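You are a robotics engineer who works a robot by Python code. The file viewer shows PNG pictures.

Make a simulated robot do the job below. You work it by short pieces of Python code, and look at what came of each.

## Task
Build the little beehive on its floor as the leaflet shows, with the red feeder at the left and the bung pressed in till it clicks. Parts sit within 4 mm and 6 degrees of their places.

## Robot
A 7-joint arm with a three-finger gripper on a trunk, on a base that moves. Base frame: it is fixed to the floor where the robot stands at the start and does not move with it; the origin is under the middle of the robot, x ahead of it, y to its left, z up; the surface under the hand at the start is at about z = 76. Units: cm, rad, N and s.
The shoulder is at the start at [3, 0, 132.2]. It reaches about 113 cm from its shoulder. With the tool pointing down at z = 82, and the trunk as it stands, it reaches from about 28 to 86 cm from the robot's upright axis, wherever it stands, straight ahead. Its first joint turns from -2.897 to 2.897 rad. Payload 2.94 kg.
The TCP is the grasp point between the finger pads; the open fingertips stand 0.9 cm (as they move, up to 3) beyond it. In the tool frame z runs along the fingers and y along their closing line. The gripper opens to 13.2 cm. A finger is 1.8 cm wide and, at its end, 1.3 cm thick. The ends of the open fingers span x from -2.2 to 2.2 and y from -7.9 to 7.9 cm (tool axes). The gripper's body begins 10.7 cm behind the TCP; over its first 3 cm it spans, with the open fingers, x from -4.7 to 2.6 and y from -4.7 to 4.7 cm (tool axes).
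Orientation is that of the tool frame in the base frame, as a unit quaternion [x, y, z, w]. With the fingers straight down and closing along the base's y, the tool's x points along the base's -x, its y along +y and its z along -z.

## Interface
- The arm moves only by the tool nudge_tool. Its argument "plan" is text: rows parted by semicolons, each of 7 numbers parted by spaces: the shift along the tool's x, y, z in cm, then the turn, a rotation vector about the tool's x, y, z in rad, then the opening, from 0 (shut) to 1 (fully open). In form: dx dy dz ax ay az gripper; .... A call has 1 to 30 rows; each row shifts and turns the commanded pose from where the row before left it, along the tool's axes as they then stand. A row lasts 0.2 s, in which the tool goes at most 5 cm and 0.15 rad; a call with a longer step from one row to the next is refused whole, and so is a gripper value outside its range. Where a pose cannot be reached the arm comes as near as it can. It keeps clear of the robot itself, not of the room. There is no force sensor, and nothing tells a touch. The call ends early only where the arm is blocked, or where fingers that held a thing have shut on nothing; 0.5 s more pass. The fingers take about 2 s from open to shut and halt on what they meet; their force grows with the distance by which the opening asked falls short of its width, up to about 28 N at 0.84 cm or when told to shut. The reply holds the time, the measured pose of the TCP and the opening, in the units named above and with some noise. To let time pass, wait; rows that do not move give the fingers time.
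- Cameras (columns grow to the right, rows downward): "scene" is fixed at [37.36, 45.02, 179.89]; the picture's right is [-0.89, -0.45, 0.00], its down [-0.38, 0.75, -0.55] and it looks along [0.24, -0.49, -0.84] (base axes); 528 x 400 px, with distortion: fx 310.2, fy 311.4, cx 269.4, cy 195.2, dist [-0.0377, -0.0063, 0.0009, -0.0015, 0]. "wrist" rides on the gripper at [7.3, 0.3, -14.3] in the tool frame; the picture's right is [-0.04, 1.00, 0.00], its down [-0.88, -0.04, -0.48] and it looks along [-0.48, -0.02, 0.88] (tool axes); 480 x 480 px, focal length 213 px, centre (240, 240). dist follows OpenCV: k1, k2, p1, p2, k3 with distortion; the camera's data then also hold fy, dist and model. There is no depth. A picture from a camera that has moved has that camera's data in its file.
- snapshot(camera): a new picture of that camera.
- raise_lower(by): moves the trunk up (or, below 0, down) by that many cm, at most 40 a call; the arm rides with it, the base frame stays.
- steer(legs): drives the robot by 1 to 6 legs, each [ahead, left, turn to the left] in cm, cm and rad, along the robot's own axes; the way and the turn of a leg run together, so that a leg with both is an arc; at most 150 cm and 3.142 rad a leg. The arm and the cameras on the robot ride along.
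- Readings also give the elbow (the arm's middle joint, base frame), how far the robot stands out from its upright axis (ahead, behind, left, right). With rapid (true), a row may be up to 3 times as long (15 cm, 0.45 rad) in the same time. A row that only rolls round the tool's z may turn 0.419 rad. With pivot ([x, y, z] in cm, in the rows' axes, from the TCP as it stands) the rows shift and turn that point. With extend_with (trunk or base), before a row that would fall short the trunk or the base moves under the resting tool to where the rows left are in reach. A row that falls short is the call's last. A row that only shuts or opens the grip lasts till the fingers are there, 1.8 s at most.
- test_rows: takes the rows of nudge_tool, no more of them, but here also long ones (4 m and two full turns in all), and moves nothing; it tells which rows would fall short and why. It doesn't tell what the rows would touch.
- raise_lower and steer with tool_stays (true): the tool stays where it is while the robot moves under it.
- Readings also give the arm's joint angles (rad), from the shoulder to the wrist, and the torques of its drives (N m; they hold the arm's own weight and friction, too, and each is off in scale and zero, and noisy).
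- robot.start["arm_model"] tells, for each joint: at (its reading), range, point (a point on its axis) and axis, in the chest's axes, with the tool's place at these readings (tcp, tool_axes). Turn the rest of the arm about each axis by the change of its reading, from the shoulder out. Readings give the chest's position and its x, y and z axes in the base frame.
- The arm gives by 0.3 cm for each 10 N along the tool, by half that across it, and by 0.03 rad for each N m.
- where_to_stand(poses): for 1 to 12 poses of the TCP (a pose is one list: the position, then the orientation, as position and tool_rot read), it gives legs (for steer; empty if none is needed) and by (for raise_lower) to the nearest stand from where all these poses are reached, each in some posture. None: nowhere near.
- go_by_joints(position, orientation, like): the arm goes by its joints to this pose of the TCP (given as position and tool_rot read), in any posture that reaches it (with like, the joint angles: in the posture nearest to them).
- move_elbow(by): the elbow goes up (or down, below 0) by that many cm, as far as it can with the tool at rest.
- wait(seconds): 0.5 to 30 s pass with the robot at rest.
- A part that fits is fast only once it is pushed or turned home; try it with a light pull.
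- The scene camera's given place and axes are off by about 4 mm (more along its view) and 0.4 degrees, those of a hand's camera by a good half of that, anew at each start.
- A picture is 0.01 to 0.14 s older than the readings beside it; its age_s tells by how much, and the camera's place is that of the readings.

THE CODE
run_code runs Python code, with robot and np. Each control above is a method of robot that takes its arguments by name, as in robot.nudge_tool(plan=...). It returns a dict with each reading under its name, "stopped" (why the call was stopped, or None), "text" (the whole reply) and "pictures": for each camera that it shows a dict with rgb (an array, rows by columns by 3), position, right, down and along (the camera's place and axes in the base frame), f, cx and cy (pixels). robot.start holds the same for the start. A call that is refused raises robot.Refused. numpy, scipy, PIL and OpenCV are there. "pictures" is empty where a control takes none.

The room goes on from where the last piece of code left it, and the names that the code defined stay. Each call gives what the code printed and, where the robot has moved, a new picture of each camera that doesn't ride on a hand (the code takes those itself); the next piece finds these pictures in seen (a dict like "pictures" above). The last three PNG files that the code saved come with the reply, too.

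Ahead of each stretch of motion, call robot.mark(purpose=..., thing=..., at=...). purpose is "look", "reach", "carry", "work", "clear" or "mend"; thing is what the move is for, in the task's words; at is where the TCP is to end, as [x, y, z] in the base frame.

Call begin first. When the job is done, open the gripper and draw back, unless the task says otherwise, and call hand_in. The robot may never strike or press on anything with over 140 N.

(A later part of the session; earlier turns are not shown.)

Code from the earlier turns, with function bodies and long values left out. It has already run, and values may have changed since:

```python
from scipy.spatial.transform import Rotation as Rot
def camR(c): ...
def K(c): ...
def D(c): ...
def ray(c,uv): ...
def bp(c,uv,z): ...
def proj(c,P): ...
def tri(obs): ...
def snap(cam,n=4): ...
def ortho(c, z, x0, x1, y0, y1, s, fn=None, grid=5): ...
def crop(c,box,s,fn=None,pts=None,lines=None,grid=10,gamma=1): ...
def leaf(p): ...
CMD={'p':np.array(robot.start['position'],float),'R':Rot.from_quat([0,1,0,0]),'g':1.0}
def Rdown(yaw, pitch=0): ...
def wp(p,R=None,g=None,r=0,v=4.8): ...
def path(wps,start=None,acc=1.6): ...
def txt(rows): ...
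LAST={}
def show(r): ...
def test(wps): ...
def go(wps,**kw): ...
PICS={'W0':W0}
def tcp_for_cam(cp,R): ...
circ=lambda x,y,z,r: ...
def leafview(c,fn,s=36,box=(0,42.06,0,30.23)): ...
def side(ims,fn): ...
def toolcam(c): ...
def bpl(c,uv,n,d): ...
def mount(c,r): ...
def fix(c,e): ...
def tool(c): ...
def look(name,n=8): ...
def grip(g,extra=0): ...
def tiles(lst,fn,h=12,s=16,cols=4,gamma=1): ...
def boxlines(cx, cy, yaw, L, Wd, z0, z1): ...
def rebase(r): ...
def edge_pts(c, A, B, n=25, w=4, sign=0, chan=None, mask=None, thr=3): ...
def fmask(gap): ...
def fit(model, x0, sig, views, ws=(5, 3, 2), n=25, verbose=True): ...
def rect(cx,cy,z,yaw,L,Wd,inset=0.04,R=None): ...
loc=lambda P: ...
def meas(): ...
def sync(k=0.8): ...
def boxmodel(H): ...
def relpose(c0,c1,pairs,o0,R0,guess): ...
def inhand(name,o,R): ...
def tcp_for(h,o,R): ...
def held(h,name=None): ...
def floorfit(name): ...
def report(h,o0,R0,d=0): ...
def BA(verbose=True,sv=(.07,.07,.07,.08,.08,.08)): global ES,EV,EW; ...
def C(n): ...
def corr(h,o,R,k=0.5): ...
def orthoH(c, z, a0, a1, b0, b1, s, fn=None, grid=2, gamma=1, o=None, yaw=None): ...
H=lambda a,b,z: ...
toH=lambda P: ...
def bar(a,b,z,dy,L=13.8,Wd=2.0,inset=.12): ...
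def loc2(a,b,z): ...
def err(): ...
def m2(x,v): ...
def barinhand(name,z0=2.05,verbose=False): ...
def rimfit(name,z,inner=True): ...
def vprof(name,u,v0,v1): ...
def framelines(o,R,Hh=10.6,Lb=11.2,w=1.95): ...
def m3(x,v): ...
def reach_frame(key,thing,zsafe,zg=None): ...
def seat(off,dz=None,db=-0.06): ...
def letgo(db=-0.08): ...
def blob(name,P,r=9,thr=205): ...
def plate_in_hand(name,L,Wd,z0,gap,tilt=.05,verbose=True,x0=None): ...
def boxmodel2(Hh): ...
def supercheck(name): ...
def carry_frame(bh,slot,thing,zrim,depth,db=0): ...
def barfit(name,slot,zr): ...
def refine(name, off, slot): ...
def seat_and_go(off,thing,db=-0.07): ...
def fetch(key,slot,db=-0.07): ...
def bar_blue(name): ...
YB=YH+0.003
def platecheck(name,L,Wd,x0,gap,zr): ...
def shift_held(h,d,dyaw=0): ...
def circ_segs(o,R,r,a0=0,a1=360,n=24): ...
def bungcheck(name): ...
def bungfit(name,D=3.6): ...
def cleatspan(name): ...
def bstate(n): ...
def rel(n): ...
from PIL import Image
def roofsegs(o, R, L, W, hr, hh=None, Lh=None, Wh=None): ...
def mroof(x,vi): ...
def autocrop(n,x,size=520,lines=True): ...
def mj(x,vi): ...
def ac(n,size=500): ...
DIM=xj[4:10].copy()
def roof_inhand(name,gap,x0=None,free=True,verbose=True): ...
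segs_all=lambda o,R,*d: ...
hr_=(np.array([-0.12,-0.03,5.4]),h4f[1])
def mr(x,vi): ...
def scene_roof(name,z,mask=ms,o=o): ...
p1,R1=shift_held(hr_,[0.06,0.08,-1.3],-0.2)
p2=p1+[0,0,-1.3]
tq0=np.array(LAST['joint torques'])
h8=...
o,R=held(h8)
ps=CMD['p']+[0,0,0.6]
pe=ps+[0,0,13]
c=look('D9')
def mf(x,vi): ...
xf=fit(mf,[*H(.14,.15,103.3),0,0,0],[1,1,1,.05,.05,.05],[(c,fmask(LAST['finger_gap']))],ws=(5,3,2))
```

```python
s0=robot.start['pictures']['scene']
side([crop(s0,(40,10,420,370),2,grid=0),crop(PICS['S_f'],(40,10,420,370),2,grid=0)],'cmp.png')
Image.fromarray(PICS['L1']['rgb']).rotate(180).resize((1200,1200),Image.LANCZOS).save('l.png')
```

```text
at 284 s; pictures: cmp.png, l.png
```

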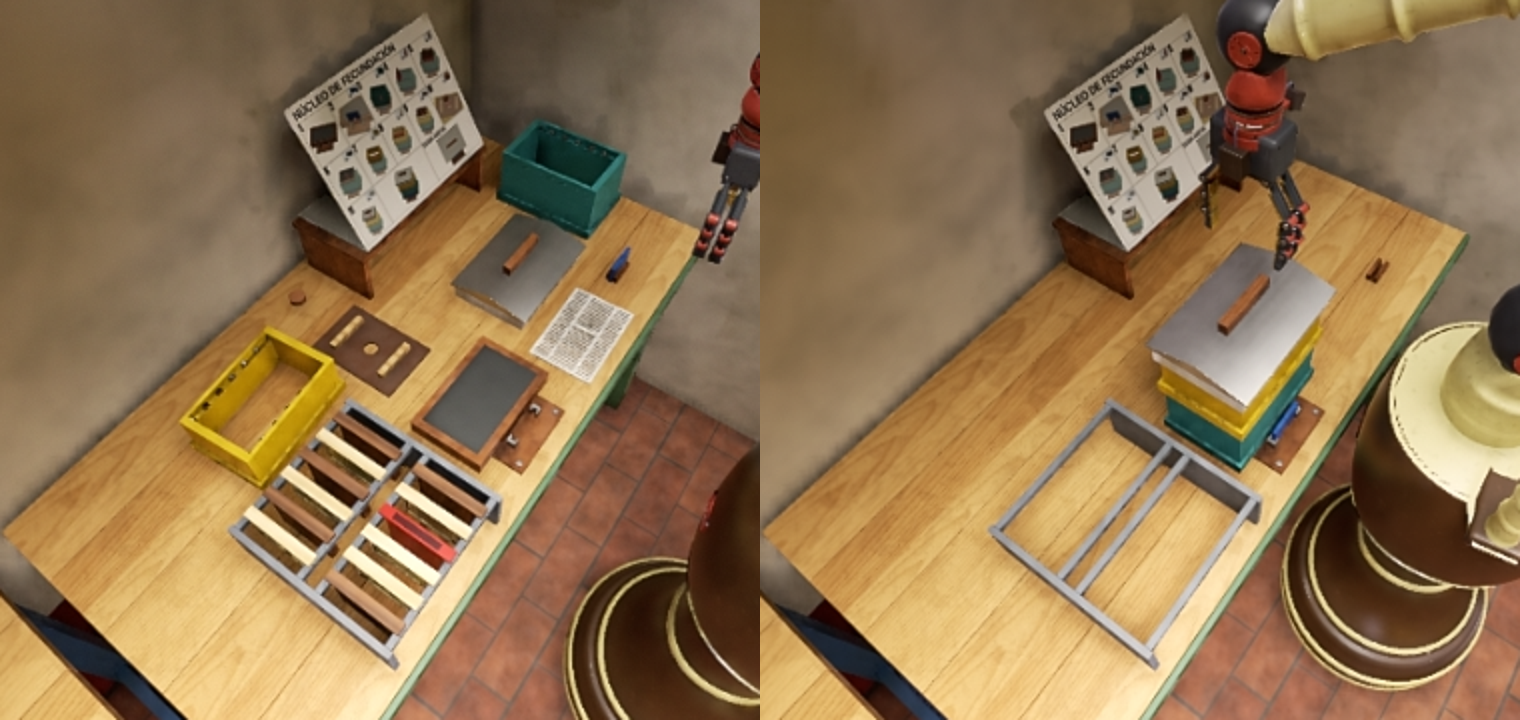

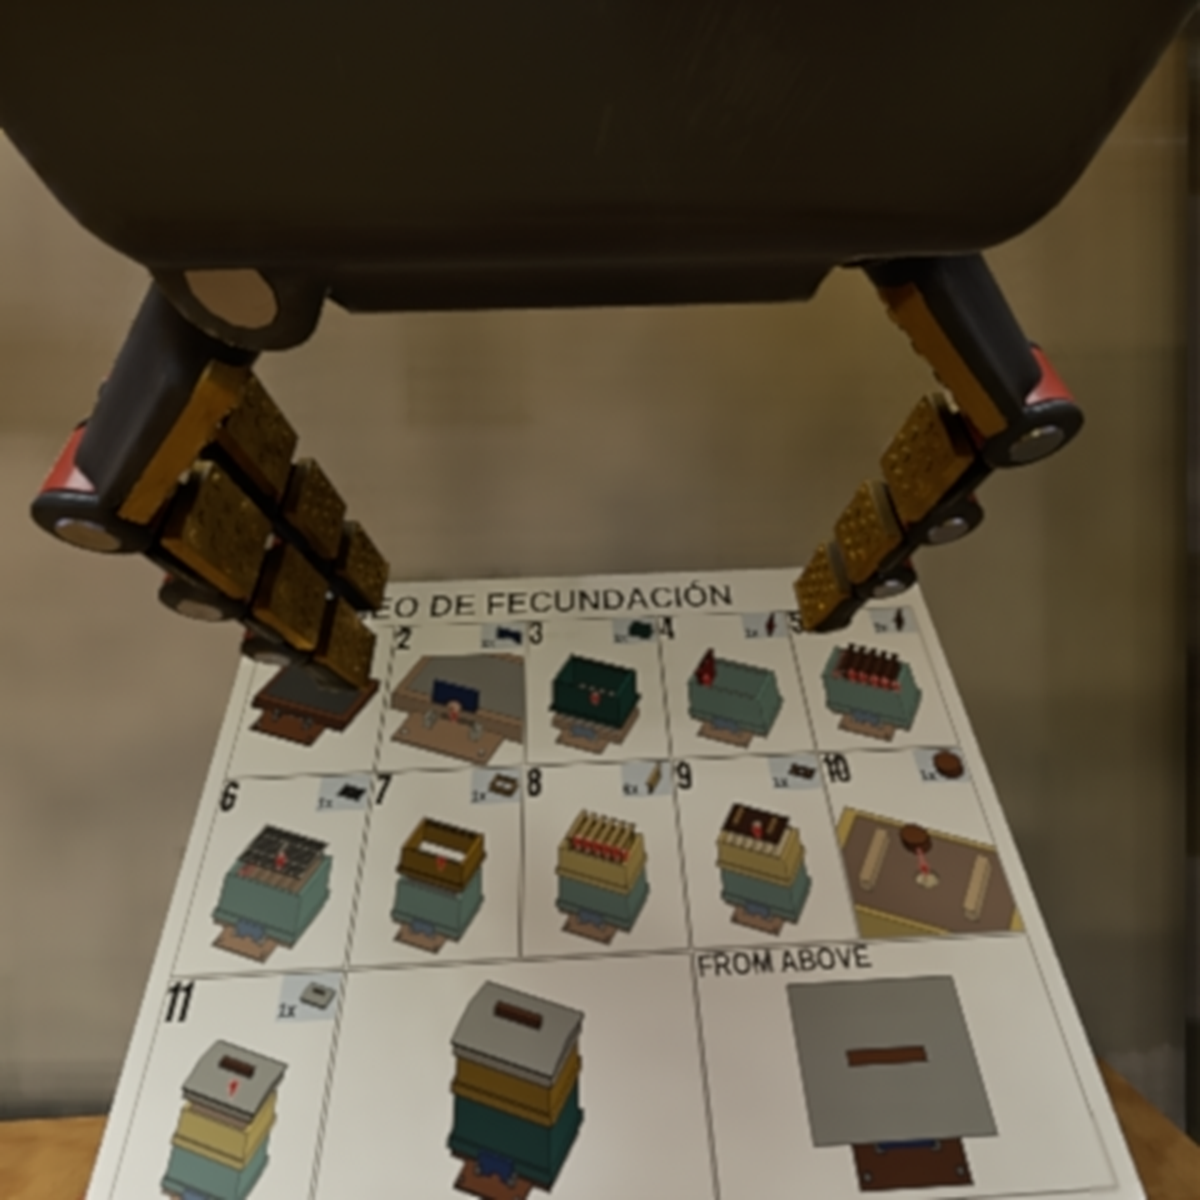

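Request:
hand_in()

```text
Handed in.
```

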